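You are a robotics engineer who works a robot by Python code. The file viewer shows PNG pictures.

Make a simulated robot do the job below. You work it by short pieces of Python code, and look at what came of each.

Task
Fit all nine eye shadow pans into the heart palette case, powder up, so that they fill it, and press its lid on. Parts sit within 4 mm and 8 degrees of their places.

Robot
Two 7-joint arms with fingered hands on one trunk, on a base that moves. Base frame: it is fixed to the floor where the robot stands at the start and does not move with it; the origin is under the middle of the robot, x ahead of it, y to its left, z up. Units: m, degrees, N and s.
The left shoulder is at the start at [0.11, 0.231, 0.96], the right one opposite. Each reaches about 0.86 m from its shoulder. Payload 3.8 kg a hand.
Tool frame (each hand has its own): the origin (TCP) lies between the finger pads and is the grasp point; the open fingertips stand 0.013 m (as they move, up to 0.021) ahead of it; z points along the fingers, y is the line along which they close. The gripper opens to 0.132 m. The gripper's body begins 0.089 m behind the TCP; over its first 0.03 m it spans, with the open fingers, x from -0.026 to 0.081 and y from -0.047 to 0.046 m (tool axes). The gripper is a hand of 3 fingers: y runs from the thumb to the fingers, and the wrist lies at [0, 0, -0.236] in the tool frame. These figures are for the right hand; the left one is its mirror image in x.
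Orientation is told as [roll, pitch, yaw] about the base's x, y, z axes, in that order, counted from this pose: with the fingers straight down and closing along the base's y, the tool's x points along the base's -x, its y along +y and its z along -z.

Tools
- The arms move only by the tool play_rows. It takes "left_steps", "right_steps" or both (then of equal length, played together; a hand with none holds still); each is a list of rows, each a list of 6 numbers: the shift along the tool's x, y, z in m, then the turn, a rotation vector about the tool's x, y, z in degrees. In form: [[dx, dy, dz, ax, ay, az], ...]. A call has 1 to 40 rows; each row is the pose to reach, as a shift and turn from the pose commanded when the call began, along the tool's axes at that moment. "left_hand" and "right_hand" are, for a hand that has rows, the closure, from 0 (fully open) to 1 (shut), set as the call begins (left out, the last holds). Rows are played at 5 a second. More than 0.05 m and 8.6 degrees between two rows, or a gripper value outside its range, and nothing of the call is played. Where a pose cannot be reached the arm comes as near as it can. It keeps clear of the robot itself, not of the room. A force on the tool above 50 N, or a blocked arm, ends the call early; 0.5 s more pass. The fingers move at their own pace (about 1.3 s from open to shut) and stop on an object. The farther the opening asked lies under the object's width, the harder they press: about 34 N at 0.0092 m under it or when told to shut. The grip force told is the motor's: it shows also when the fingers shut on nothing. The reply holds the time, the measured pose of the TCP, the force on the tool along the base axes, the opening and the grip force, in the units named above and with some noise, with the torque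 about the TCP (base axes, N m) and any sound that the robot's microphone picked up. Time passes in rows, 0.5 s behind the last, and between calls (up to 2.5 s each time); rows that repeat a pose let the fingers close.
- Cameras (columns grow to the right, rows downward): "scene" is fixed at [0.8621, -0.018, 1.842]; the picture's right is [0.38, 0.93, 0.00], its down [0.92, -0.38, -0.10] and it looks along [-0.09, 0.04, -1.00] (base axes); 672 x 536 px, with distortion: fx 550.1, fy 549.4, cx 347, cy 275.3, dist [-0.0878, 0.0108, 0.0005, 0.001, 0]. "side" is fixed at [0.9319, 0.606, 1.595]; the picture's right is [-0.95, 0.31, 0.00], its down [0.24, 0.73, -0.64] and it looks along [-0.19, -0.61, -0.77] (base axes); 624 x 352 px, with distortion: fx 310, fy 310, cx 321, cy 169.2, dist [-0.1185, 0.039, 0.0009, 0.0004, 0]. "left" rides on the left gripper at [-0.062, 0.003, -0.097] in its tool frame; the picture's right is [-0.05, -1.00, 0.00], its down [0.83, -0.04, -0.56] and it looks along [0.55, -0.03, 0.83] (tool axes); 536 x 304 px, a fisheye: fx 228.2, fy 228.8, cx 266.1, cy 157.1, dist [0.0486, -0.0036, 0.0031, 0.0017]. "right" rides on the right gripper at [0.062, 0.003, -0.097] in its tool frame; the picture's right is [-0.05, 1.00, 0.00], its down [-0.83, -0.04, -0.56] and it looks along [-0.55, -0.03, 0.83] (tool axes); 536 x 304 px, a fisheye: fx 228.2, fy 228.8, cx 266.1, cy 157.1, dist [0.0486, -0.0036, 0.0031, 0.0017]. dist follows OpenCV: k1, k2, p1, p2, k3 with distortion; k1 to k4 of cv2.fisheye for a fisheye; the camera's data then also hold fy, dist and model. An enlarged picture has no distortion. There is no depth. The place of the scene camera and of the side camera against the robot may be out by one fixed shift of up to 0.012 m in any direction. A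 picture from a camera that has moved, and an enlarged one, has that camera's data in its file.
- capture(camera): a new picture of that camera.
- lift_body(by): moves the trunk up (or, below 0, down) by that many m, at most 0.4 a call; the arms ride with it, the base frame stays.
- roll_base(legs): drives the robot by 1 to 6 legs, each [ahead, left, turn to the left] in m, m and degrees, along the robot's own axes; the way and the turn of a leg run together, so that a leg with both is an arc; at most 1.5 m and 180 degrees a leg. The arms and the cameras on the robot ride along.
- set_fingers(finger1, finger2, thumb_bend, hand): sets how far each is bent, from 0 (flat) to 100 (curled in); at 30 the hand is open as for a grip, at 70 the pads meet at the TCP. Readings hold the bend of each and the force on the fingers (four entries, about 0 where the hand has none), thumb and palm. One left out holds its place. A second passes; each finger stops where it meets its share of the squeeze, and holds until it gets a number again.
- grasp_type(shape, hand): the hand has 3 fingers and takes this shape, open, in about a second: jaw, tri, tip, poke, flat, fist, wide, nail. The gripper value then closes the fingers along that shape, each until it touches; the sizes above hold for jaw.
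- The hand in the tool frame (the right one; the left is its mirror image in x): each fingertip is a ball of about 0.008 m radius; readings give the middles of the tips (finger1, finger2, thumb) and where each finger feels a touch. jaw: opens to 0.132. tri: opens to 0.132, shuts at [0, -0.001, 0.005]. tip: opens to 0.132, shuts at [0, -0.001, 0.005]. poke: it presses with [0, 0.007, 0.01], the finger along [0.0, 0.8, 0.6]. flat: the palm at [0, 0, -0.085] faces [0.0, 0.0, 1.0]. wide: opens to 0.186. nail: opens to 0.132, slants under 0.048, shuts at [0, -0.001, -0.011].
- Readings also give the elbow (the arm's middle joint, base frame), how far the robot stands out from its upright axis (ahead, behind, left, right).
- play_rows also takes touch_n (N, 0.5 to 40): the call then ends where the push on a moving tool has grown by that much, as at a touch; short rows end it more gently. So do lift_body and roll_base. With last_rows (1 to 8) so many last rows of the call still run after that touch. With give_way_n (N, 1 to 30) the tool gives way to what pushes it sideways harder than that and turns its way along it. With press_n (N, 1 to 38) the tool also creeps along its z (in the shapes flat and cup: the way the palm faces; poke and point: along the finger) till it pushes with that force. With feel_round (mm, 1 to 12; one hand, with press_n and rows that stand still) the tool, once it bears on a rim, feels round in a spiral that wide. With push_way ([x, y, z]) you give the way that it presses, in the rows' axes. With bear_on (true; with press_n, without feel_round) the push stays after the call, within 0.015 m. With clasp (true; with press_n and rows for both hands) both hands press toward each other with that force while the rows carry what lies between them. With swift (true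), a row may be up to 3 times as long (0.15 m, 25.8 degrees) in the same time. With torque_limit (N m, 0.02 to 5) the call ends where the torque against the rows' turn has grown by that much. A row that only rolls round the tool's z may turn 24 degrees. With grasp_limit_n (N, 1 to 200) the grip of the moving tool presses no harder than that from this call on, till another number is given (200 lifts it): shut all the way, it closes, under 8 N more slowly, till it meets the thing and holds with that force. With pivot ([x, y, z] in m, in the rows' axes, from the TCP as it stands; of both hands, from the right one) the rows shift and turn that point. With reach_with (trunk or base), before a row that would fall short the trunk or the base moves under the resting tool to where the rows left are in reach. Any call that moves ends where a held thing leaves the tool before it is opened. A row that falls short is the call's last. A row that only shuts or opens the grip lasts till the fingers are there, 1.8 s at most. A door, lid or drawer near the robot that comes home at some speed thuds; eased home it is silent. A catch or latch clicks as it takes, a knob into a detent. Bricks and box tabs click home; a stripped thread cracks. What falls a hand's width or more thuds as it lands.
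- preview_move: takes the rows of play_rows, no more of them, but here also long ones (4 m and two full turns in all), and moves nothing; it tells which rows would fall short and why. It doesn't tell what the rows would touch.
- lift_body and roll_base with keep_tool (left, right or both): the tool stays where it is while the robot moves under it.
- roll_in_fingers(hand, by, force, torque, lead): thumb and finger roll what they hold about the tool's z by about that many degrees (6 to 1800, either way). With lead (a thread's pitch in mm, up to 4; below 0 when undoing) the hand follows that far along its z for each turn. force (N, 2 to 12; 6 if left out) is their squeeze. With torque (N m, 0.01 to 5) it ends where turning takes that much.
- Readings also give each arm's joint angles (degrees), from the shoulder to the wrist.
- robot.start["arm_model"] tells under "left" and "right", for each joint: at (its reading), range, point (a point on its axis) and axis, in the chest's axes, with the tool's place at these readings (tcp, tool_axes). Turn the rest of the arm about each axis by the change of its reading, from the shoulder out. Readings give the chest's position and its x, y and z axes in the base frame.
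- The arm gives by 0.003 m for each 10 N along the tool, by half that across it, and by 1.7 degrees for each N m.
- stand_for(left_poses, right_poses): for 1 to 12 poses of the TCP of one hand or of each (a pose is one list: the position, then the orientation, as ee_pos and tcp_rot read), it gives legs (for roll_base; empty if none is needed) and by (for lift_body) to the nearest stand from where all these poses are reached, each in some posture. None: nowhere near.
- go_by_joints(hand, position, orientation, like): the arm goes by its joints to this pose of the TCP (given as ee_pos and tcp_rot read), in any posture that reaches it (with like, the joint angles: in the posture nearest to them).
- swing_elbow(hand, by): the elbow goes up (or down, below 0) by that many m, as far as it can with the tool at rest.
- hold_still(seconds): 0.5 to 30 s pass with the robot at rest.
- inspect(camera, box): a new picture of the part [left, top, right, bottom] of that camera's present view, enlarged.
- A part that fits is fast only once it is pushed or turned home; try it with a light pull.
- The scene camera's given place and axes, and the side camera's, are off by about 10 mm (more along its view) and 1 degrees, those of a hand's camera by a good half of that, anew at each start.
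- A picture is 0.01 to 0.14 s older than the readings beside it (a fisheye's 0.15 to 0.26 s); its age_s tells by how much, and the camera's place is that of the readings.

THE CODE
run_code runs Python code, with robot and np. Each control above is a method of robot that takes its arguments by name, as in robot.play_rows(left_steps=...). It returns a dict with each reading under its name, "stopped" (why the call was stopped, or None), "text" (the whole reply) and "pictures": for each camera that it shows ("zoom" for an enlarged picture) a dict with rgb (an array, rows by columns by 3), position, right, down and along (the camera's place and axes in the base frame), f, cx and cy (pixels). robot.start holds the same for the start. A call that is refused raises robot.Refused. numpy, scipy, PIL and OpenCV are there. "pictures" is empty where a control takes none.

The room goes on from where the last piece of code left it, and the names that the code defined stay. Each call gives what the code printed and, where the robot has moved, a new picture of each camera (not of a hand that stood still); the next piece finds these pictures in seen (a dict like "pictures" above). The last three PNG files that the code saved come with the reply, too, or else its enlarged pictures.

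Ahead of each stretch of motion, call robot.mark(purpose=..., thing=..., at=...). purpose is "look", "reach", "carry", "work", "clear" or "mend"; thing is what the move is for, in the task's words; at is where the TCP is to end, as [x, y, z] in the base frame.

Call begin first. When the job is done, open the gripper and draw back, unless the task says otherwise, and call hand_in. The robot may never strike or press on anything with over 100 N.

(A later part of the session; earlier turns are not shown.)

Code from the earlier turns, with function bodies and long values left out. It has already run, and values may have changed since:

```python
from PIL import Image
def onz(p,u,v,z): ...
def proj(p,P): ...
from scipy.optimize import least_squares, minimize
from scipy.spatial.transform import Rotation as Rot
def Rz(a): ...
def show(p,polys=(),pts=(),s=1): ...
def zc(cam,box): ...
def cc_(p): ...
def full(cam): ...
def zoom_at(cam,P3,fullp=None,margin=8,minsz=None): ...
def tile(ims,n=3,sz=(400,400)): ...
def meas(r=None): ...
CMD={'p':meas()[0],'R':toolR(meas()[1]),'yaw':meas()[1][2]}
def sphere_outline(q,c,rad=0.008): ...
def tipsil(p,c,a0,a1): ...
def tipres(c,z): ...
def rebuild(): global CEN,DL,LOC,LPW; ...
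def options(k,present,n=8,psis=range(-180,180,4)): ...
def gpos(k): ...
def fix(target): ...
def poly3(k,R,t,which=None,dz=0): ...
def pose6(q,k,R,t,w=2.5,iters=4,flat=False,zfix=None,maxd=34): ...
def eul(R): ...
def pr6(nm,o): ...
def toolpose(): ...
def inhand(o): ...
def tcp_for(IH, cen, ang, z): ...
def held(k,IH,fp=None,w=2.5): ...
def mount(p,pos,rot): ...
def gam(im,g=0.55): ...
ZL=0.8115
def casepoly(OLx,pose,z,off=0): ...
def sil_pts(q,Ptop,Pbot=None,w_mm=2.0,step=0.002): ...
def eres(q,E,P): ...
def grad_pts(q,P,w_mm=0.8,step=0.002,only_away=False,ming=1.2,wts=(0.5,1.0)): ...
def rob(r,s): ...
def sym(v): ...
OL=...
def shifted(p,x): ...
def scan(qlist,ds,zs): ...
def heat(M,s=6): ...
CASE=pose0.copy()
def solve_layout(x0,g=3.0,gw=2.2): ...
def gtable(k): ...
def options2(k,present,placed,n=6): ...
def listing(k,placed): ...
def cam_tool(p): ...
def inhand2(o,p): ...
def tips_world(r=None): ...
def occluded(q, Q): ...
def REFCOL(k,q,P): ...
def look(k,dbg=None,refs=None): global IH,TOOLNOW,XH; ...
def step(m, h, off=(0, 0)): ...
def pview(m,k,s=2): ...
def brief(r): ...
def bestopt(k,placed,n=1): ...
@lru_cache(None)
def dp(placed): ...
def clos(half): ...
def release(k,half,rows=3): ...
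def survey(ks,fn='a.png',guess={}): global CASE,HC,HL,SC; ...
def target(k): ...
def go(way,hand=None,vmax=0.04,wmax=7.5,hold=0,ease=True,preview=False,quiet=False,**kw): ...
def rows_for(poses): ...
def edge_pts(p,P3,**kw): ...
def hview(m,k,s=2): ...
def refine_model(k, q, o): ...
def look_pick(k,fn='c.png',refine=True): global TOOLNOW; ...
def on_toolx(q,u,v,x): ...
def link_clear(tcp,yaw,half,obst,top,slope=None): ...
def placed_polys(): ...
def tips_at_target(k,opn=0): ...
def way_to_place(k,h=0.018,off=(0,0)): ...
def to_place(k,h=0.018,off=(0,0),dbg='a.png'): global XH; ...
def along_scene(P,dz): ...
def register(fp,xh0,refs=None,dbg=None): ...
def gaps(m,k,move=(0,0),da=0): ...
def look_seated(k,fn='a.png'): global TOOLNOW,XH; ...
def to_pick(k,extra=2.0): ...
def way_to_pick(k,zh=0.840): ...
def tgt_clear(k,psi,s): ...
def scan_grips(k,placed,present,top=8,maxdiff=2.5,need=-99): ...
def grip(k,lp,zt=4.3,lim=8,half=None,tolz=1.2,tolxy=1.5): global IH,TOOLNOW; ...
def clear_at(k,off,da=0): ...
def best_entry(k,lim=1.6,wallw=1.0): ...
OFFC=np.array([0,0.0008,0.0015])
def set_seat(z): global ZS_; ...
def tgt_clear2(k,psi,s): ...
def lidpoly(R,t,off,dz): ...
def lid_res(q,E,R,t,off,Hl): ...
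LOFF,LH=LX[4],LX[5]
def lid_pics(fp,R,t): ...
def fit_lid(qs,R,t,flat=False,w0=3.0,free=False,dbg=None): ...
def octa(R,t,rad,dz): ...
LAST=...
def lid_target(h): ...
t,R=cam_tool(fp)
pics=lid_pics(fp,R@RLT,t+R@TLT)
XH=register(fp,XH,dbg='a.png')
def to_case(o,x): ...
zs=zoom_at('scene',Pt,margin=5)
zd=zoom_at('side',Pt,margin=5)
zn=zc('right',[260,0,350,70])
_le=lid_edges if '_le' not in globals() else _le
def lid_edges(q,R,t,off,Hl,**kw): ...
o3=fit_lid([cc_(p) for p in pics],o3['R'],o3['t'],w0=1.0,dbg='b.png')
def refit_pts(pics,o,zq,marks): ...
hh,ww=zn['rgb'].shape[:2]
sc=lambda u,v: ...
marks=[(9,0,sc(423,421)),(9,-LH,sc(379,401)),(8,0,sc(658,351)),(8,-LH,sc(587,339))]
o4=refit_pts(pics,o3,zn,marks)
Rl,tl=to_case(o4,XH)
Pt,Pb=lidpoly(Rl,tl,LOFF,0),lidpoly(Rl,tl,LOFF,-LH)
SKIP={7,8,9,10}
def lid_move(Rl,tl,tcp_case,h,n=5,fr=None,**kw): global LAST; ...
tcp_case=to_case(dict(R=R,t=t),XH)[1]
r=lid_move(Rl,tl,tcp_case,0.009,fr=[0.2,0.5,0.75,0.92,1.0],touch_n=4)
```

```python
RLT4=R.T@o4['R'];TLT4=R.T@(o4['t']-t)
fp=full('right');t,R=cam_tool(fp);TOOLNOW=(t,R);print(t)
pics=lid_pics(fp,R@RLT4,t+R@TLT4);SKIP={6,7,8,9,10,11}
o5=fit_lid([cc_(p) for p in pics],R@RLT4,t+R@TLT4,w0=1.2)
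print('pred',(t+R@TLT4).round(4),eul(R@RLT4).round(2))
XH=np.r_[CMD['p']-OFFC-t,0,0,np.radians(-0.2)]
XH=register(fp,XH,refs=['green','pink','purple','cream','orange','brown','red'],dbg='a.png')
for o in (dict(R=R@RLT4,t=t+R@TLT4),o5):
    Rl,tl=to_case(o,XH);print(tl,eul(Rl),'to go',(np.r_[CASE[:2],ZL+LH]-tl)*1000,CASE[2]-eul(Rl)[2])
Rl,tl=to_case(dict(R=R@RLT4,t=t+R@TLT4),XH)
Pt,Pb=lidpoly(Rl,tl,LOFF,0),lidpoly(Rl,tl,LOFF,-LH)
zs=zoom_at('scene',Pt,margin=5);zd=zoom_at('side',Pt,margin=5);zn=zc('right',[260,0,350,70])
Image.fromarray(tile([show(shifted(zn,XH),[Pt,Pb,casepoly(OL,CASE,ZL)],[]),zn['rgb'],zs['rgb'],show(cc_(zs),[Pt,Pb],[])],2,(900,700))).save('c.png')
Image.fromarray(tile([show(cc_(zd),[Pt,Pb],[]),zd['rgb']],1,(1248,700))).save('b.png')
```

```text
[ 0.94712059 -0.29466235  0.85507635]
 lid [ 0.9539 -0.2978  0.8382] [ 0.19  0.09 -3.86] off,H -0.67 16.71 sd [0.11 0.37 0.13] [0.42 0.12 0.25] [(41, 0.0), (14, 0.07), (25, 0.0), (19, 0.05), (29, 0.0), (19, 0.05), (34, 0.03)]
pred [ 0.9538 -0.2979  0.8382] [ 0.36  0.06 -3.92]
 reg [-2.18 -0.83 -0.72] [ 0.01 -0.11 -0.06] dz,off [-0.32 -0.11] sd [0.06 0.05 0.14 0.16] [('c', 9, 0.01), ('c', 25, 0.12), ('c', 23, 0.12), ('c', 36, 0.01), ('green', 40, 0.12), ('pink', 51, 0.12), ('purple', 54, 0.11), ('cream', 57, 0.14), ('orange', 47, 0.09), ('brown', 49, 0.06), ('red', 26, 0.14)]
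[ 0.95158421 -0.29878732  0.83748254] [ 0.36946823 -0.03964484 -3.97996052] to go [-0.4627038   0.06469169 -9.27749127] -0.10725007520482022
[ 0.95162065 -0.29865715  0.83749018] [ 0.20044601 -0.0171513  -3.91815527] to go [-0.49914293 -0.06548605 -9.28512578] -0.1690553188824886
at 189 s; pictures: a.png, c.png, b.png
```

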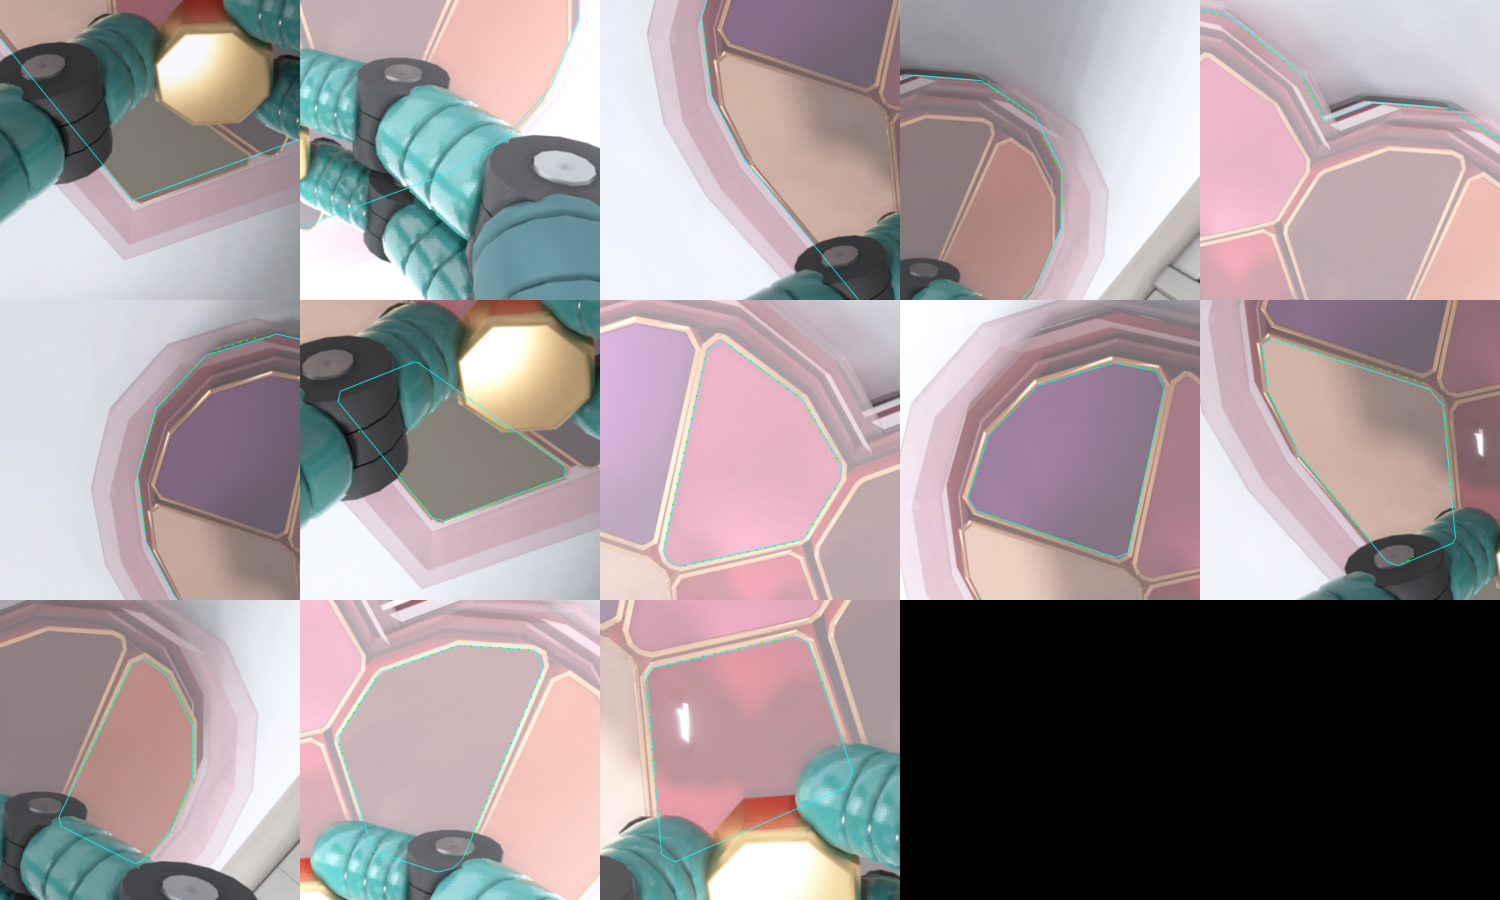

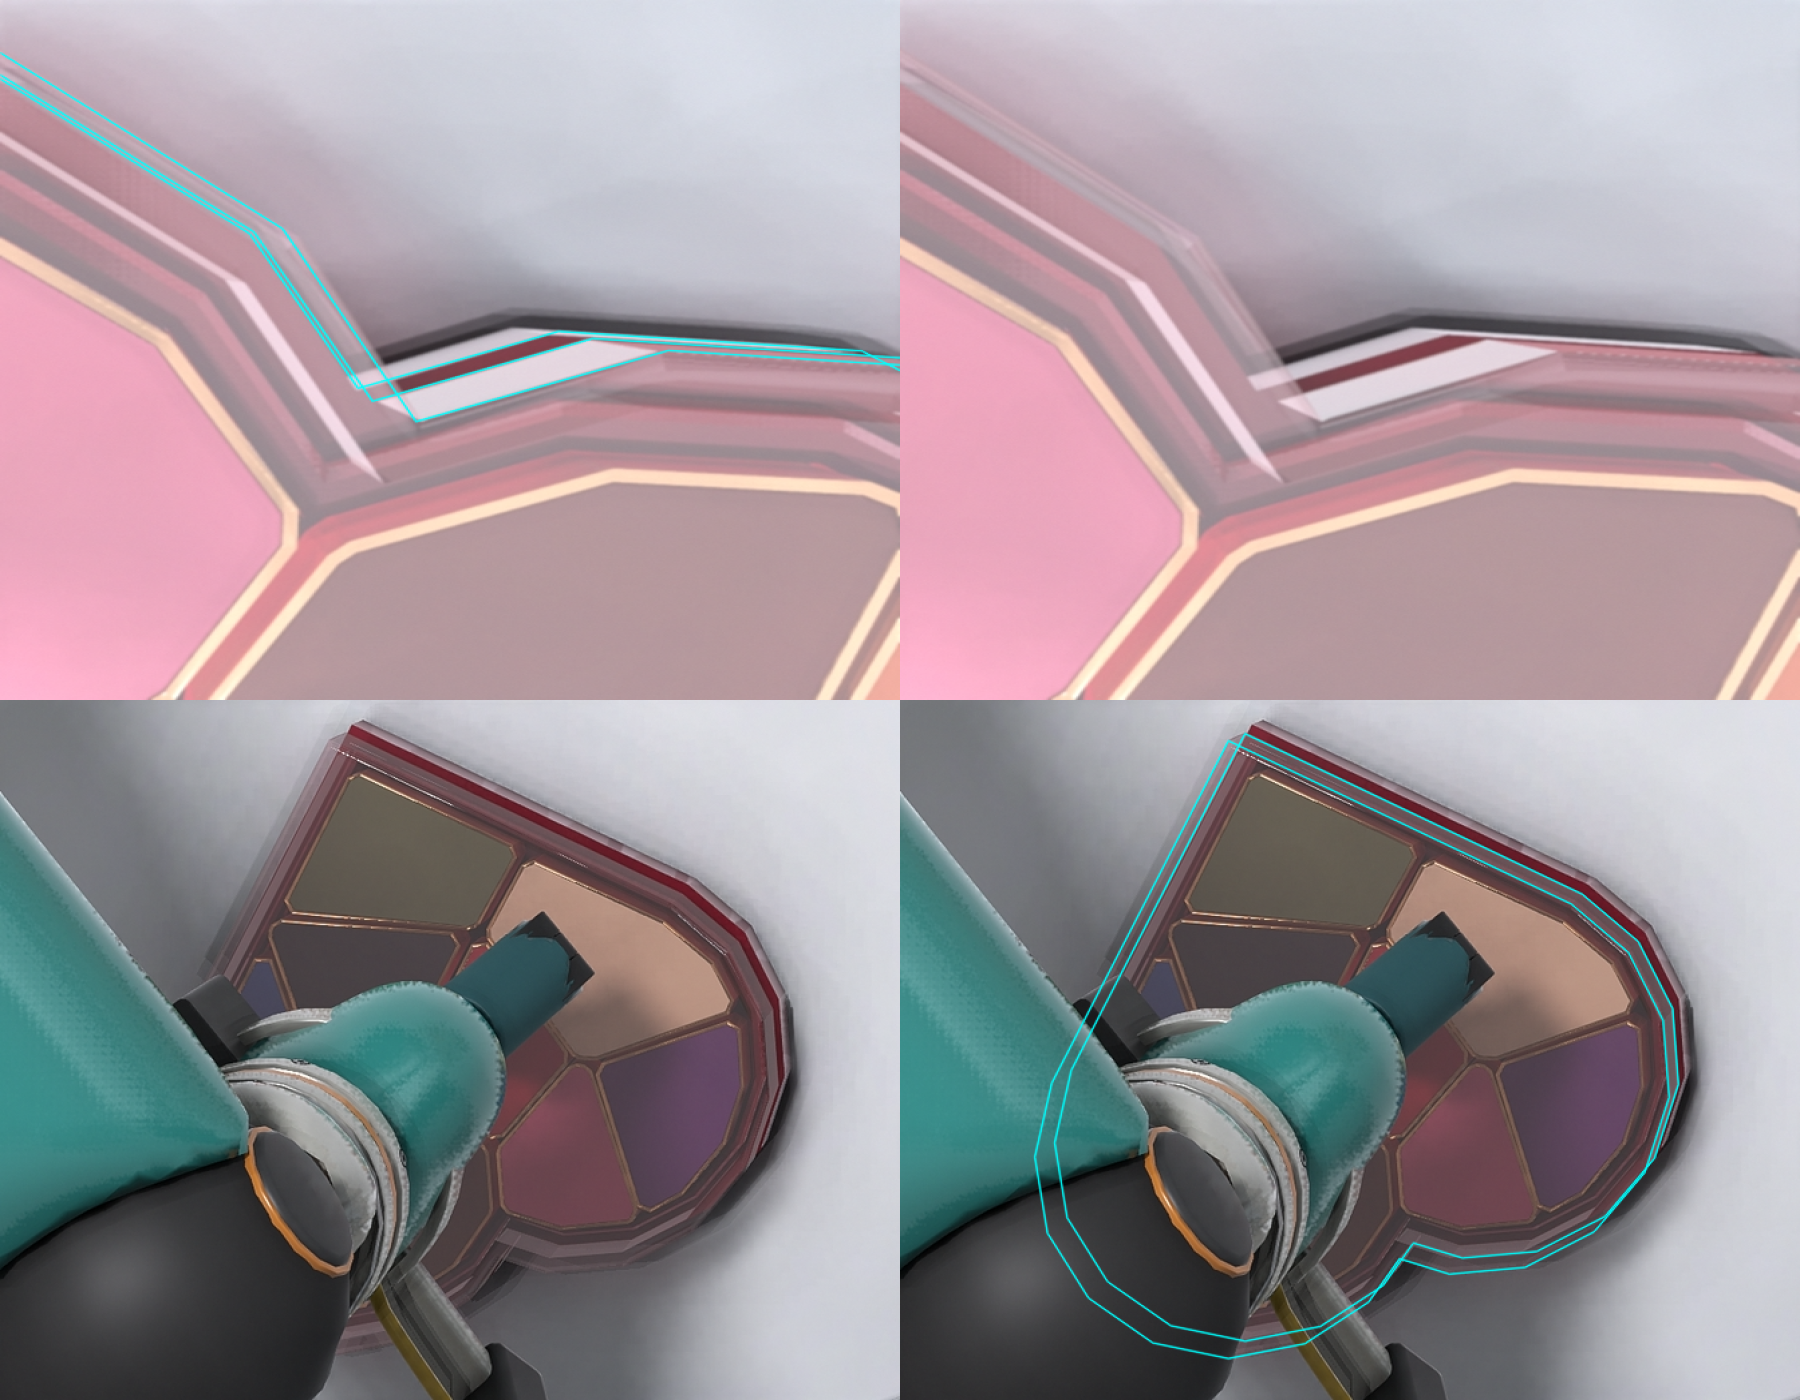

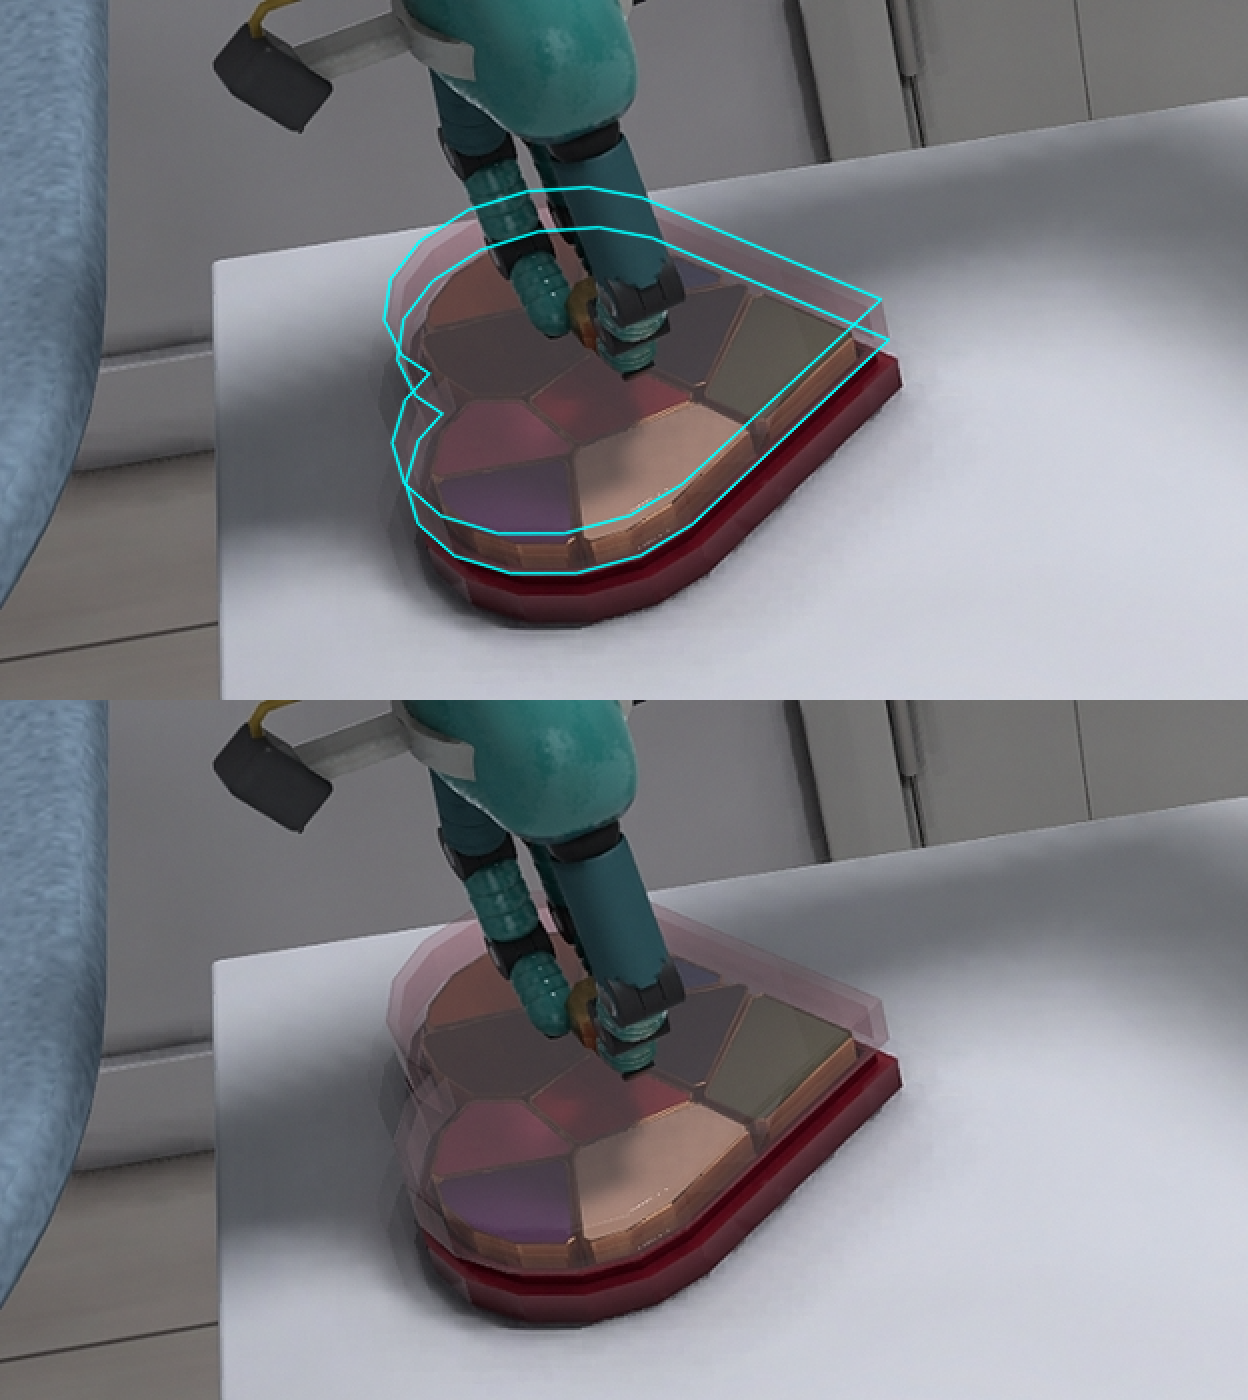

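```python
tcp_case=to_case(dict(R=R,t=t),XH)[1]
Rl=Rz(CASE[2]+0.1)@Rot.from_euler('x',0.25,degrees=True).as_matrix()
pre=meas()[0].copy();cmd_pre=CMD['p'].copy()
r=lid_move(Rl,tl+[-0.0002,0,0],tcp_case,-0.002,n=7,touch_n=4)
print(r['text'])
```

```text
dp [ -0.25   0.15 -11.29] [-0.25  0.02 -0.1 ]
t 191.5 pos [0.9463, -0.2931, 0.8476] rot [0.6, -0.9, -163.1] F [0.7, 0.3, 0.7] open 0.0143 grip 25.1
  tips [[0.0124, 0.0122, 0.0056], [-0.0116, 0.0186, 0.0054], [-0.0004, -0.0151, 0.0044]] ff [11.3, 15.2, 0.1, 0.1, 23.2, 0.0] q [111.8, 119.4, -107.4, 78.5, 110.1, -75.0, 85.1]
   ['right_touch: [[0.0072, 0.0113, 0.0051], [-0.0092, 0.0129, 0.0063], [-0.0006, -0.0099, 0.0046]]', "stopped in row 7 (right hand): the force on the tool changed by as much as was asked; the commanded pose now lies on the row's line, as far along as the tool got"]
t: 191.5
left_ee_pos: [0.617, 0.5551, 1.045]
left_tcp_rot: [0.0, 0.0, 33.8]
left_ft_force: [0.7, -0.2, 0.6]
left_wrist_torque: [-0.01, -0.02, 0.02]
left_opening: 0.1318
left_gripper_force: 0.0
left_shape: jaw
left_bend: [30.0, 30.0, 30.0]
left_finger forces: [0.0, 0.0, 0.0, 0.1, 0.1, 0.0]
left_fingertips: [[-0.0124, 0.0745, 0.0052], [0.0118, 0.0742, 0.0051], [0.0, -0.075, 0.0038]]
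left_joint angles: [141.7, 67.8, -92.9, 84.9, -63.8, 97.1, -43.5]
left_elbow: [0.3288, 0.5949, 1.2309]
right_ee_pos: [0.9463, -0.2931, 0.8476]
right_tcp_rot: [0.6, -0.9, -163.1]
right_ft_force: [0.7, 0.3, 0.7]
right_wrist_torque: [0.0, -0.02, 0.0]
right_opening: 0.0143
right_gripper_force: 25.1
right_shape: jaw
right_bend: [67.0, 64.0, 66.0]
right_finger forces: [11.3, 15.2, 0.1, 0.1, 23.2, 0.0]
right_fingertips: [[0.0124, 0.0122, 0.0056], [-0.0116, 0.0186, 0.0054], [-0.0004, -0.0151, 0.0044]]
right_touch: [[0.0072, 0.0113, 0.0051], [-0.0092, 0.0129, 0.0063], [-0.0006, -0.0099, 0.0046]]
right_joint angles: [111.8, 119.4, -107.4, 78.5, 110.1, -75.0, 85.1]
right_elbow: [0.6625, -0.325, 1.1553]
right joints allow a turn about the tool's z of: [80.0, -250.0]
trunk travel left (down, up): [-0.37, 0.111]
robot x, y, heading: [0.2829, 0.0853, 33.5]
stands out: [0.631, 0.28, 0.475, 0.742]
chest position: [0.3143, 0.1057, 1.0689]
chest axes: [[0.7391, 0.4942, -0.4577], [-0.5559, 0.8312, -0.0001], [0.3804, 0.2545, 0.8891]]
stops so far: 1
stopped in row 7 (right hand): the force on the tool changed by as much as was asked; the commanded pose now lies on the row's line, as far along as the tool got
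at 191 s; pictures: scene, right, side
```

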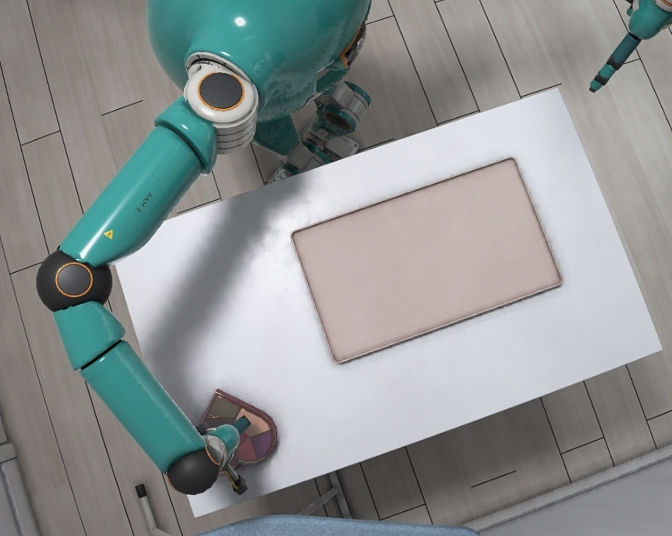

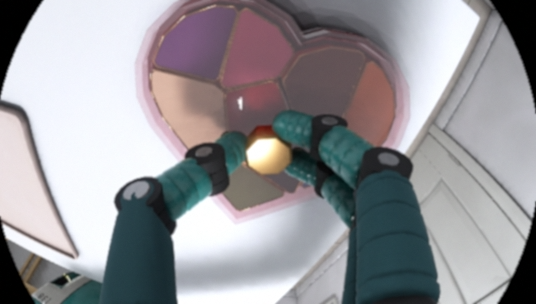

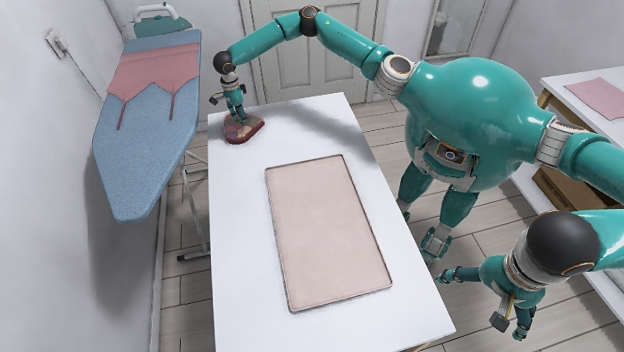

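```python
def lid_state(save=True):
    global fp,t,R,TOOLNOW,XH,Rl,tl,SKIP,o6
    fp=full('right');t,R=cam_tool(fp);TOOLNOW=(t,R)
    pics=lid_pics(fp,R@RLT4,t+R@TLT4);SKIP={6,7,8,9,10,11}
    o6=fit_lid([cc_(p) for p in pics],R@RLT4,t+R@TLT4,w0=2.0)
    print('pred',(t+R@TLT4).round(4),eul(R@RLT4).round(2))
    XH=register(fp,np.r_[XH[:3],0,0,np.radians(-0.1)],refs=['green','pink','purple','cream','orange','brown','red'])
    for o in (dict(R=R@RLT4,t=t+R@TLT4),o6):
        Rl,tl=to_case(o,XH);print(tl.round(4),eul(Rl).round(2),'to go',((np.r_[CASE[:2],ZL+LH]-tl)*1000).round(2),round(CASE[2]-eul(Rl)[2],2))
    Pt,Pb=lidpoly(Rl,tl,LOFF,0),lidpoly(Rl,tl,LOFF,-LH)
    zs=zoom_at('scene',Pt,margin=5);zd=zoom_at('side',Pt,margin=5);zn=zc('right',[260,0,350,70])
    if save:
        Image.fromarray(tile([zs['rgb'],zn['rgb']],2,(900,700))).save('c.png')
        Image.fromarray(tile([show(cc_(zd),[Pt,Pb],[]),gam(zd['rgb'],0.7)],1,(1248,700))).save('b.png')
    return zd
zd1=lid_state()
```

```text
lid [ 0.953  -0.2984  0.8318] [-0.37  0.03 -3.9 ] off,H -0.67 16.71 sd [0.11 0.36 0.13] [0.41 0.12 0.24] [(41, 0.05), (13, 0.05), (25, 0.0), (19, 0.05), (29, 0.0), (22, 0.05), (30, 0.05)]
pred [ 0.953  -0.2985  0.8316] [-0.22  0.26 -3.93]
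 reg [-1.93 -0.42 -2.4 ] [ 0.01 -0.13 -0.08] dz,off [-0.22 -0.07] sd [0.06 0.05 0.15 0.17] [('c', 26, 0.11), ('c', 13, 0.01), ('c', 12, 0.13), ('c', 36, 0.03), ('green', 50, 0.19), ('pink', 51, 0.15), ('purple', 54, 0.09), ('cream', 52, 0.13), ('orange', 44, 0.14), ('brown', 45, 0.05), ('red', 25, 0.16)]
[ 0.951  -0.2989  0.8292] [-0.21  0.12 -4.01] to go [ 0.15  0.16 -1.01] -0.07
[ 0.951  -0.2988  0.8294] [-0.36 -0.11 -3.98] to go [ 0.11  0.12 -1.2 ] -0.11
at 191 s; pictures: c.png, b.png
```

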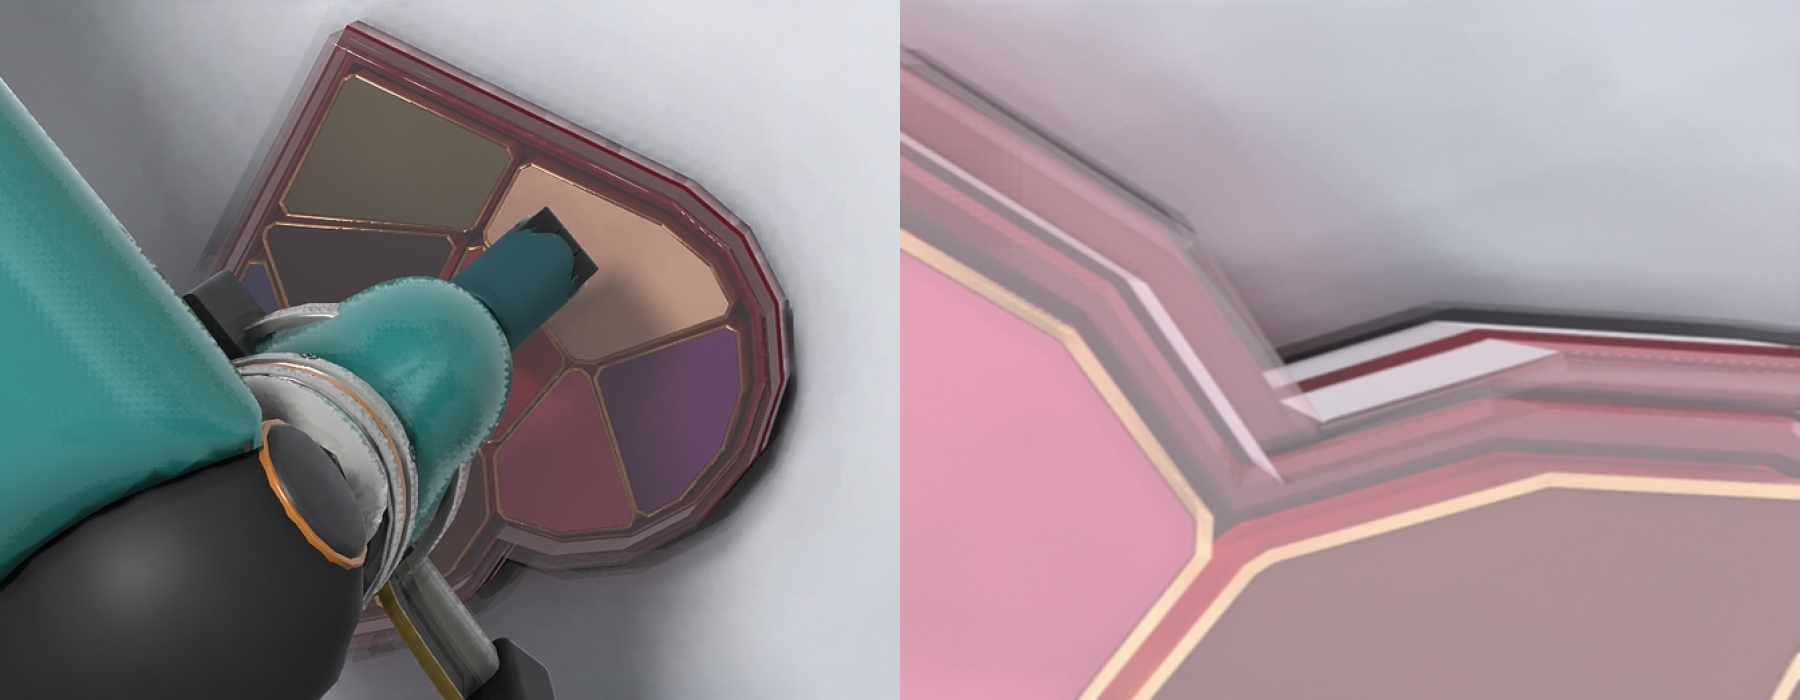

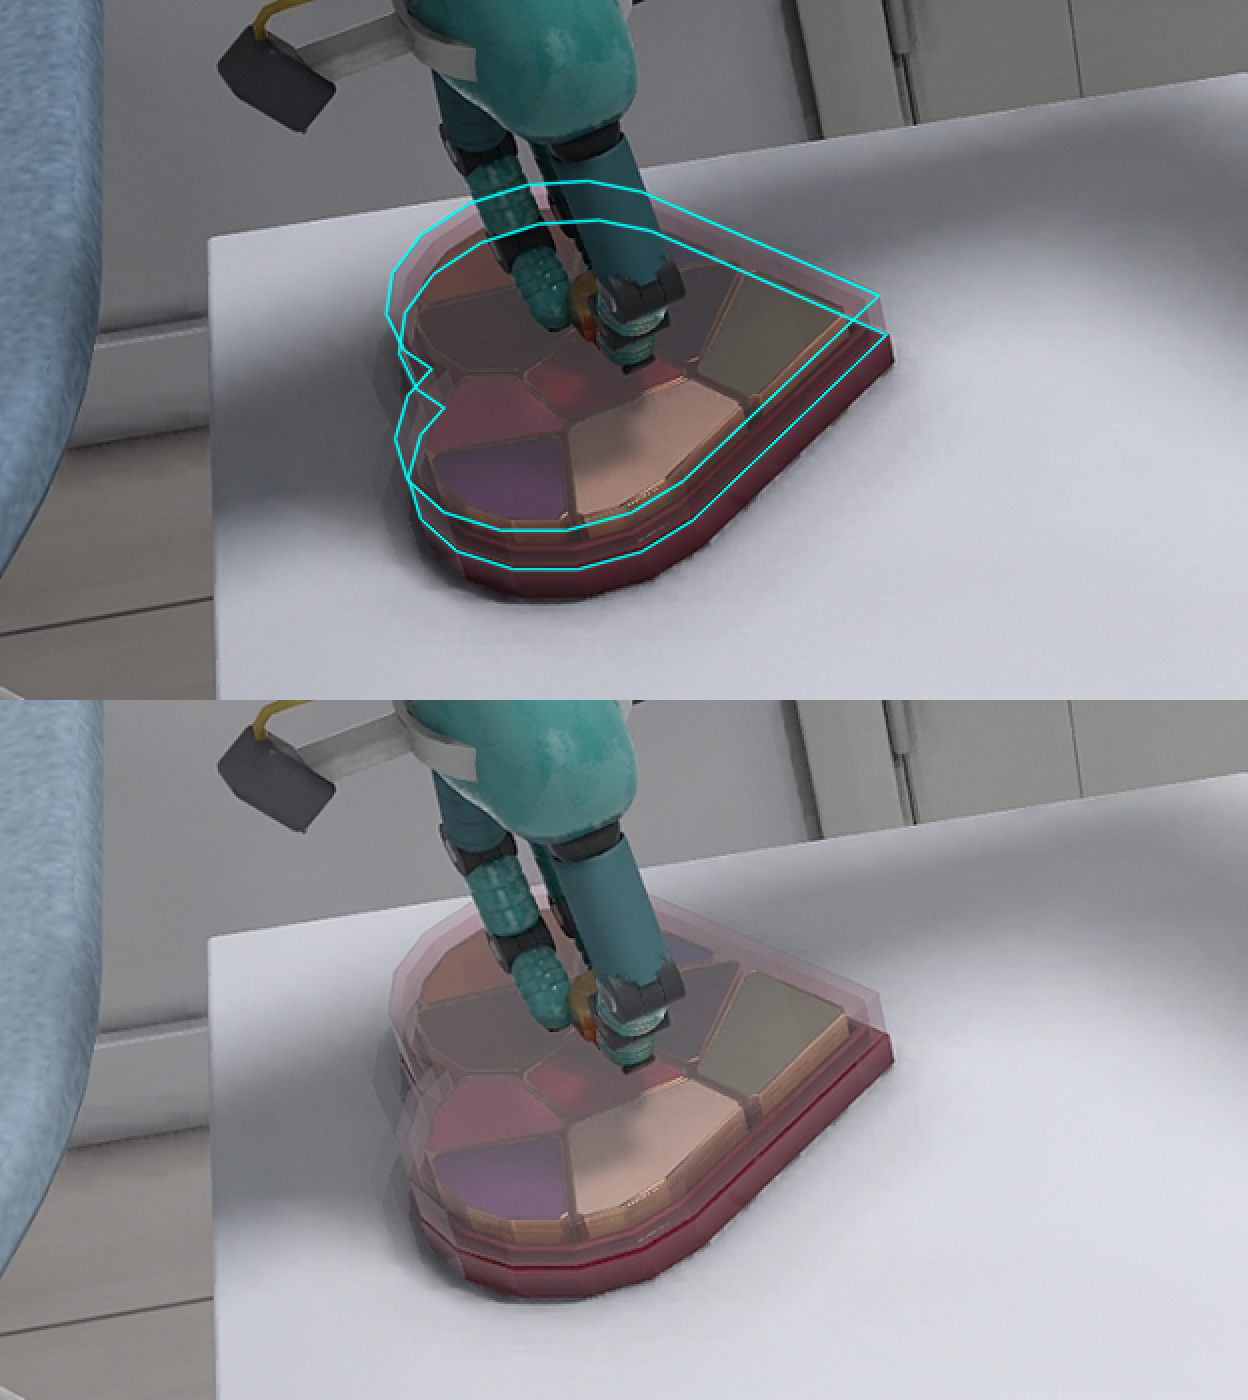

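```python
pm=meas()[0]
robot.mark(purpose='work',thing='lid',at=[float(pm[0]),float(pm[1]),float(pm[2]-0.0015)])
r=robot.play_rows(right_steps=[[0]*6]*10,press_n=22);LAST=r
print('\n'.join(l for l in r['text'].split('\n') if not l.startswith('left_')))
```

```text
t: 193.6
right_ee_pos: [0.9466, -0.2937, 0.8447]
right_tcp_rot: [0.7, -0.6, -163.3]
right_ft_force: [-0.3, 0.8, 22.5]
right_mean force: [0.29, 0.41, 17.06]
right_wrist_torque: [-0.12, -0.03, 0.0]
right_opening: 0.0161
right_gripper_force: 25.1
right_shape: jaw
right_bend: [67.0, 64.0, 66.0]
right_finger forces: [14.9, 19.3, 0.1, 0.0, 29.8, 0.0]
right_fingertips: [[0.0123, 0.0129, 0.0036], [-0.0116, 0.0186, 0.0054], [-0.0002, -0.0145, 0.0027]]
right_touch: [[0.0064, 0.0112, 0.0051], [-0.0092, 0.0141, 0.0053], [-0.0012, -0.0086, 0.0038]]
right_joint angles: [111.1, 119.2, -107.6, 78.6, 110.4, -73.8, 85.2]
right_elbow: [0.6618, -0.3215, 1.1554]
right joints allow a turn about the tool's z of: [80.0, -250.0]
trunk travel left (down, up): [-0.37, 0.111]
robot x, y, heading: [0.2829, 0.0853, 33.5]
stands out: [0.63, 0.28, 0.477, 0.741]
chest position: [0.313, 0.1067, 1.0698]
chest axes: [[0.7398, 0.4938, -0.4569], [-0.5559, 0.8313, -0.0017], [0.379, 0.2552, 0.8895]]
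heard: snap
stops so far: 1
at 194 s; pictures: scene, side
```

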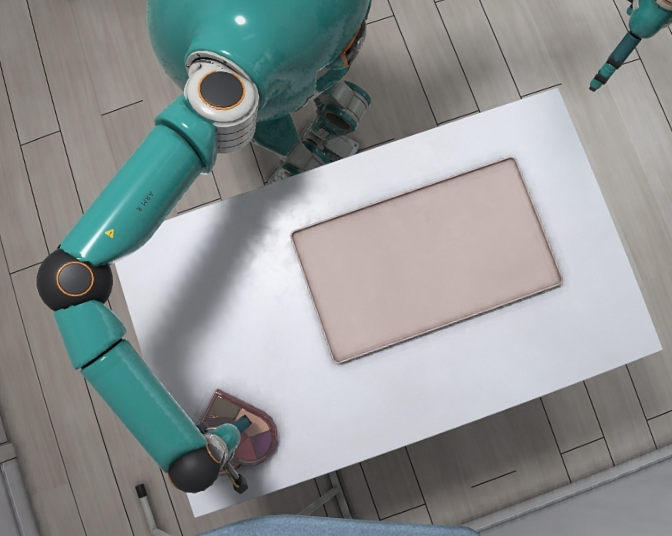

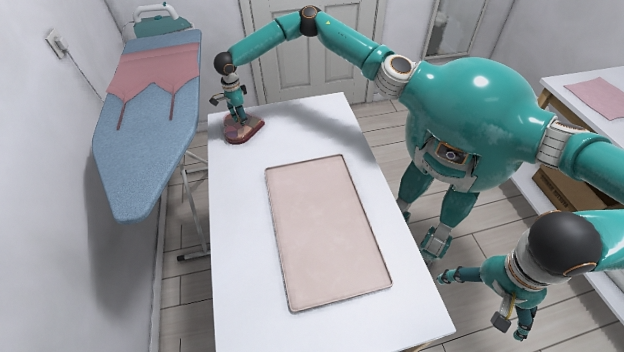

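```python
zd2=lid_state()
c=robot.capture(camera='side');print({k:v for k,v in c.items() if k not in('pictures',) and not k.startswith('left')})
```

```text
lid [ 0.9542 -0.2964  0.8301] [-0.26 -0.05 -3.78] off,H -0.67 16.71 sd [0.11 0.37 0.13] [0.42 0.12 0.25] [(40, 0.03), (16, 0.07), (25, 0.01), (19, 0.05), (28, 0.03), (19, 0.05), (34, 0.0)]
pred [ 0.9542 -0.296   0.8284] [-0.12 -0.23 -3.94]
 reg [-3.15 -2.07 -1.99] [-0.02 -0.09 -0.18] dz,off [-0.35 -0.09] sd [0.06 0.05 0.16 0.18] [('c', 7, 0.06), ('c', 32, 0.05), ('c', 20, 0.09), ('c', 5, 0.13), ('c', 10, 0.01), ('green', 53, 0.14), ('pink', 51, 0.14), ('purple', 54, 0.1), ('cream', 50, 0.14), ('orange', 42, 0.12), ('brown', 43, 0.07), ('red', 19, 0.08)]
[ 0.9511 -0.2981  0.8264] [-0.13 -0.31 -4.12] to go [ 0.06 -0.63  1.77] 0.03
[ 0.9511 -0.2985  0.8281] [-0.27 -0.13 -3.96] to go [ 0.07 -0.25  0.11] -0.12
{'stopped': None, 'text': 'taken', 'taken': ''}
at 194 s; pictures: c.png, b.png
```

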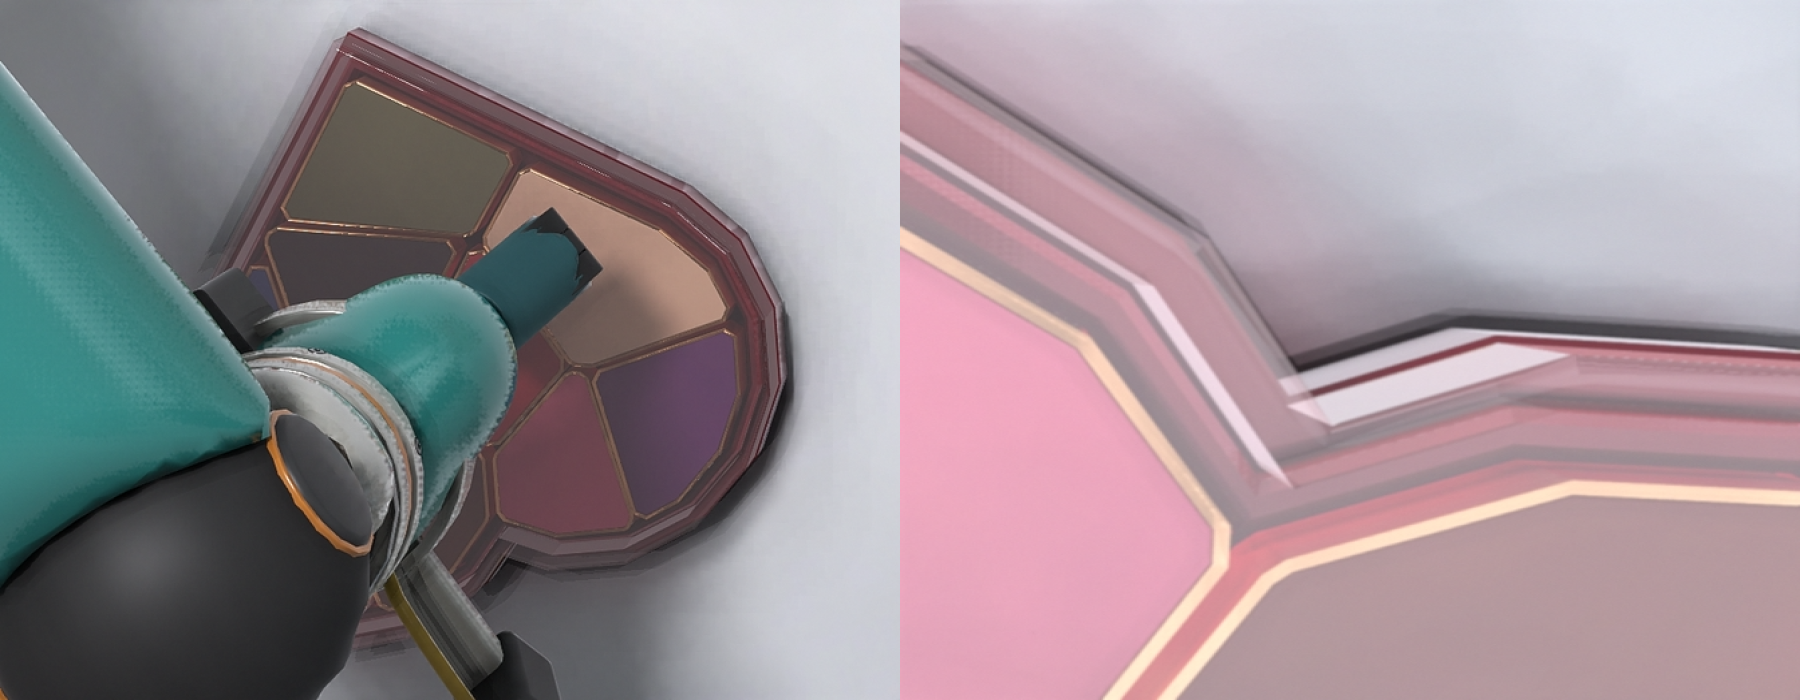

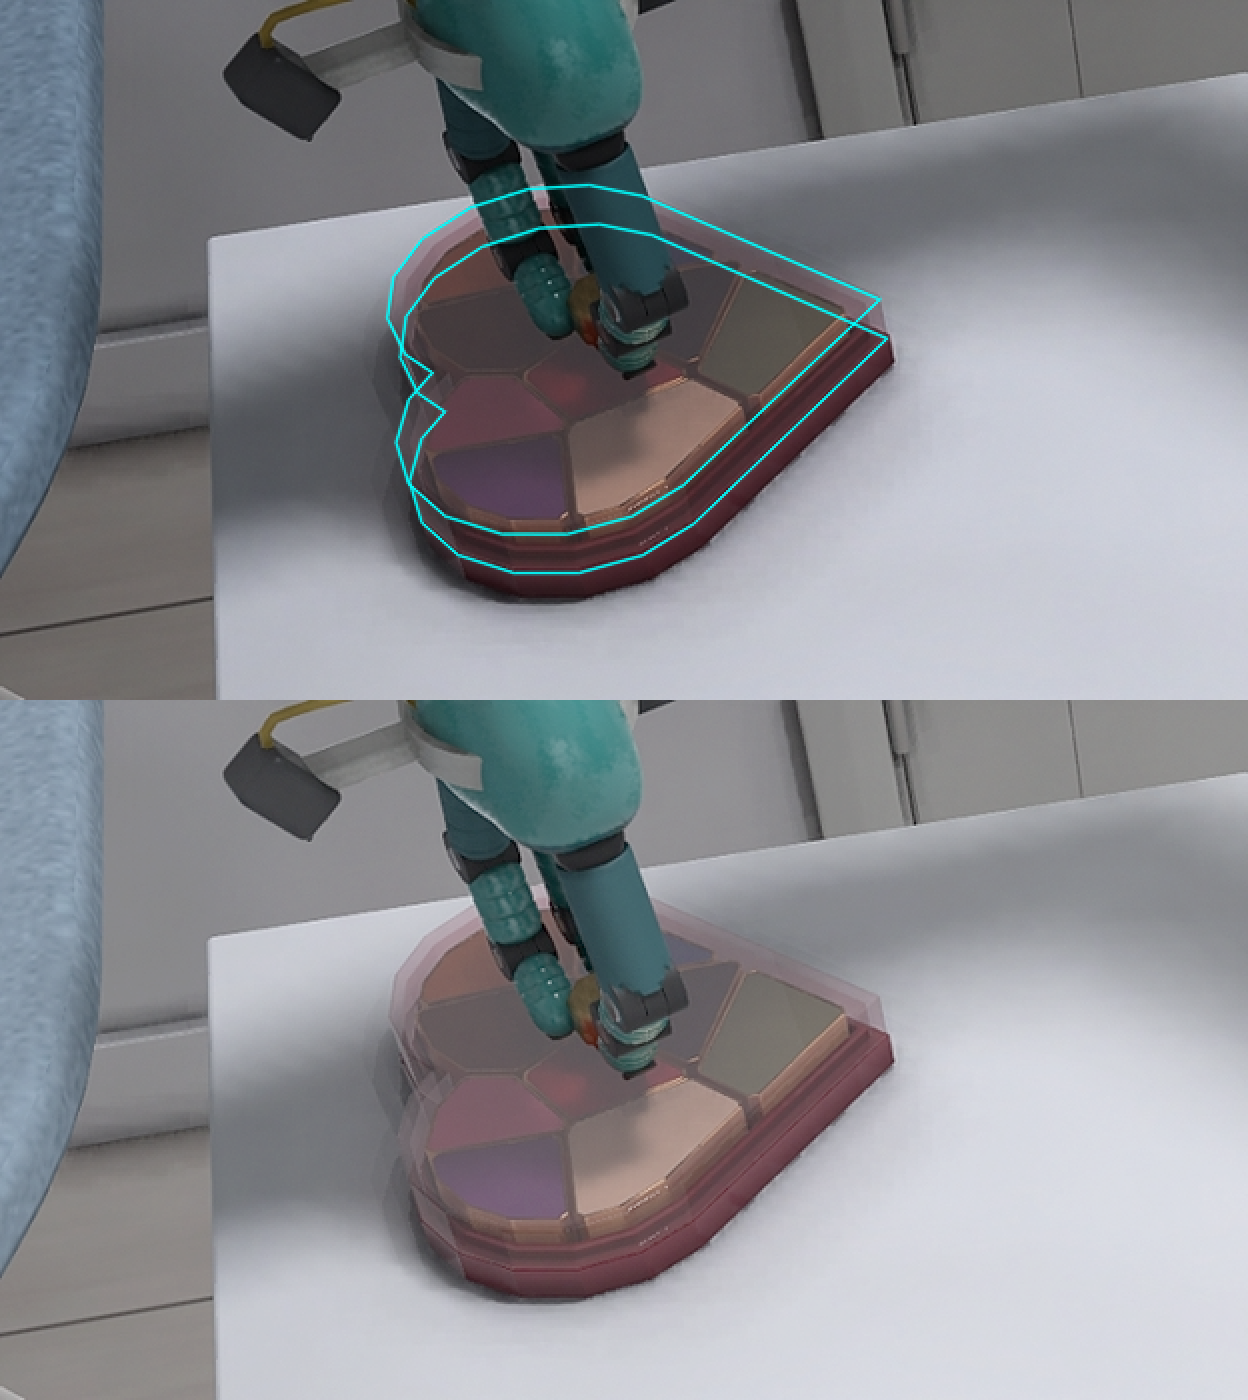

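```python
r=robot.hold_still(seconds=0.5);LAST=r
for k in ['right_ee_pos','right_tcp_rot','right_mean force','right_wrist_torque','right_fingertips','right_finger forces']:print(k,r.get(k))
```

```text
right_ee_pos [0.9466, -0.2937, 0.8447]
right_tcp_rot [0.7, -0.6, -163.3]
right_mean force [-0.1, -0.25, 21.79]
right_wrist_torque [-0.1, 0.02, -0.04]
right_fingertips [[0.0123, 0.0129, 0.0036], [-0.0116, 0.0186, 0.0054], [-0.0002, -0.0145, 0.0027]]
right_finger forces [15.1, 19.2, 0.0, 0.1, 29.6, 0.0]
at 194 s; pictures: scene, side
```

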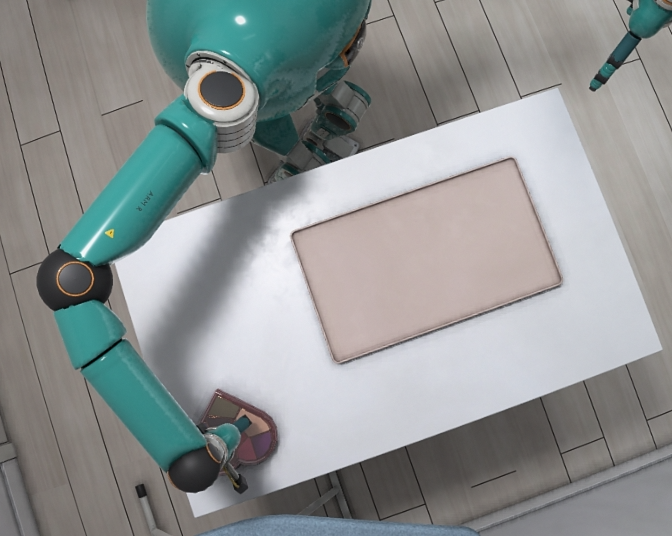

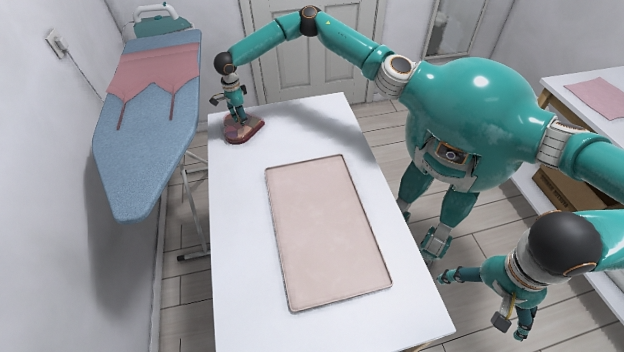

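```python
robot.mark(purpose='work',thing='lid',at=[0.9466,-0.2937,0.847])
r=robot.play_rows(right_steps=[[0,0,-d,0,0,0] for d in (0.003,0.006,0.0075,0.0075,0.0075)]);LAST=r
print('\n'.join(l for l in r['text'].split('\n') if l.startswith(('right_ee','right_tcp','right_ft','right_mean','right_fingertips','right_wrist','heard','stop'))))
```

```text
right_ee_pos: [0.9463, -0.2934, 0.8471]
right_tcp_rot: [0.7, -0.9, -163.1]
right_ft_force: [1.5, 0.8, 3.9]
right_mean force: [0.63, 1.07, 4.75]
right_wrist_torque: [-0.07, -0.01, -0.01]
right_fingertips: [[0.0123, 0.0129, 0.0036], [-0.0116, 0.0186, 0.0054], [-0.0002, -0.0145, 0.0027]]
stops so far: 1
at 195 s; pictures: scene, side
```

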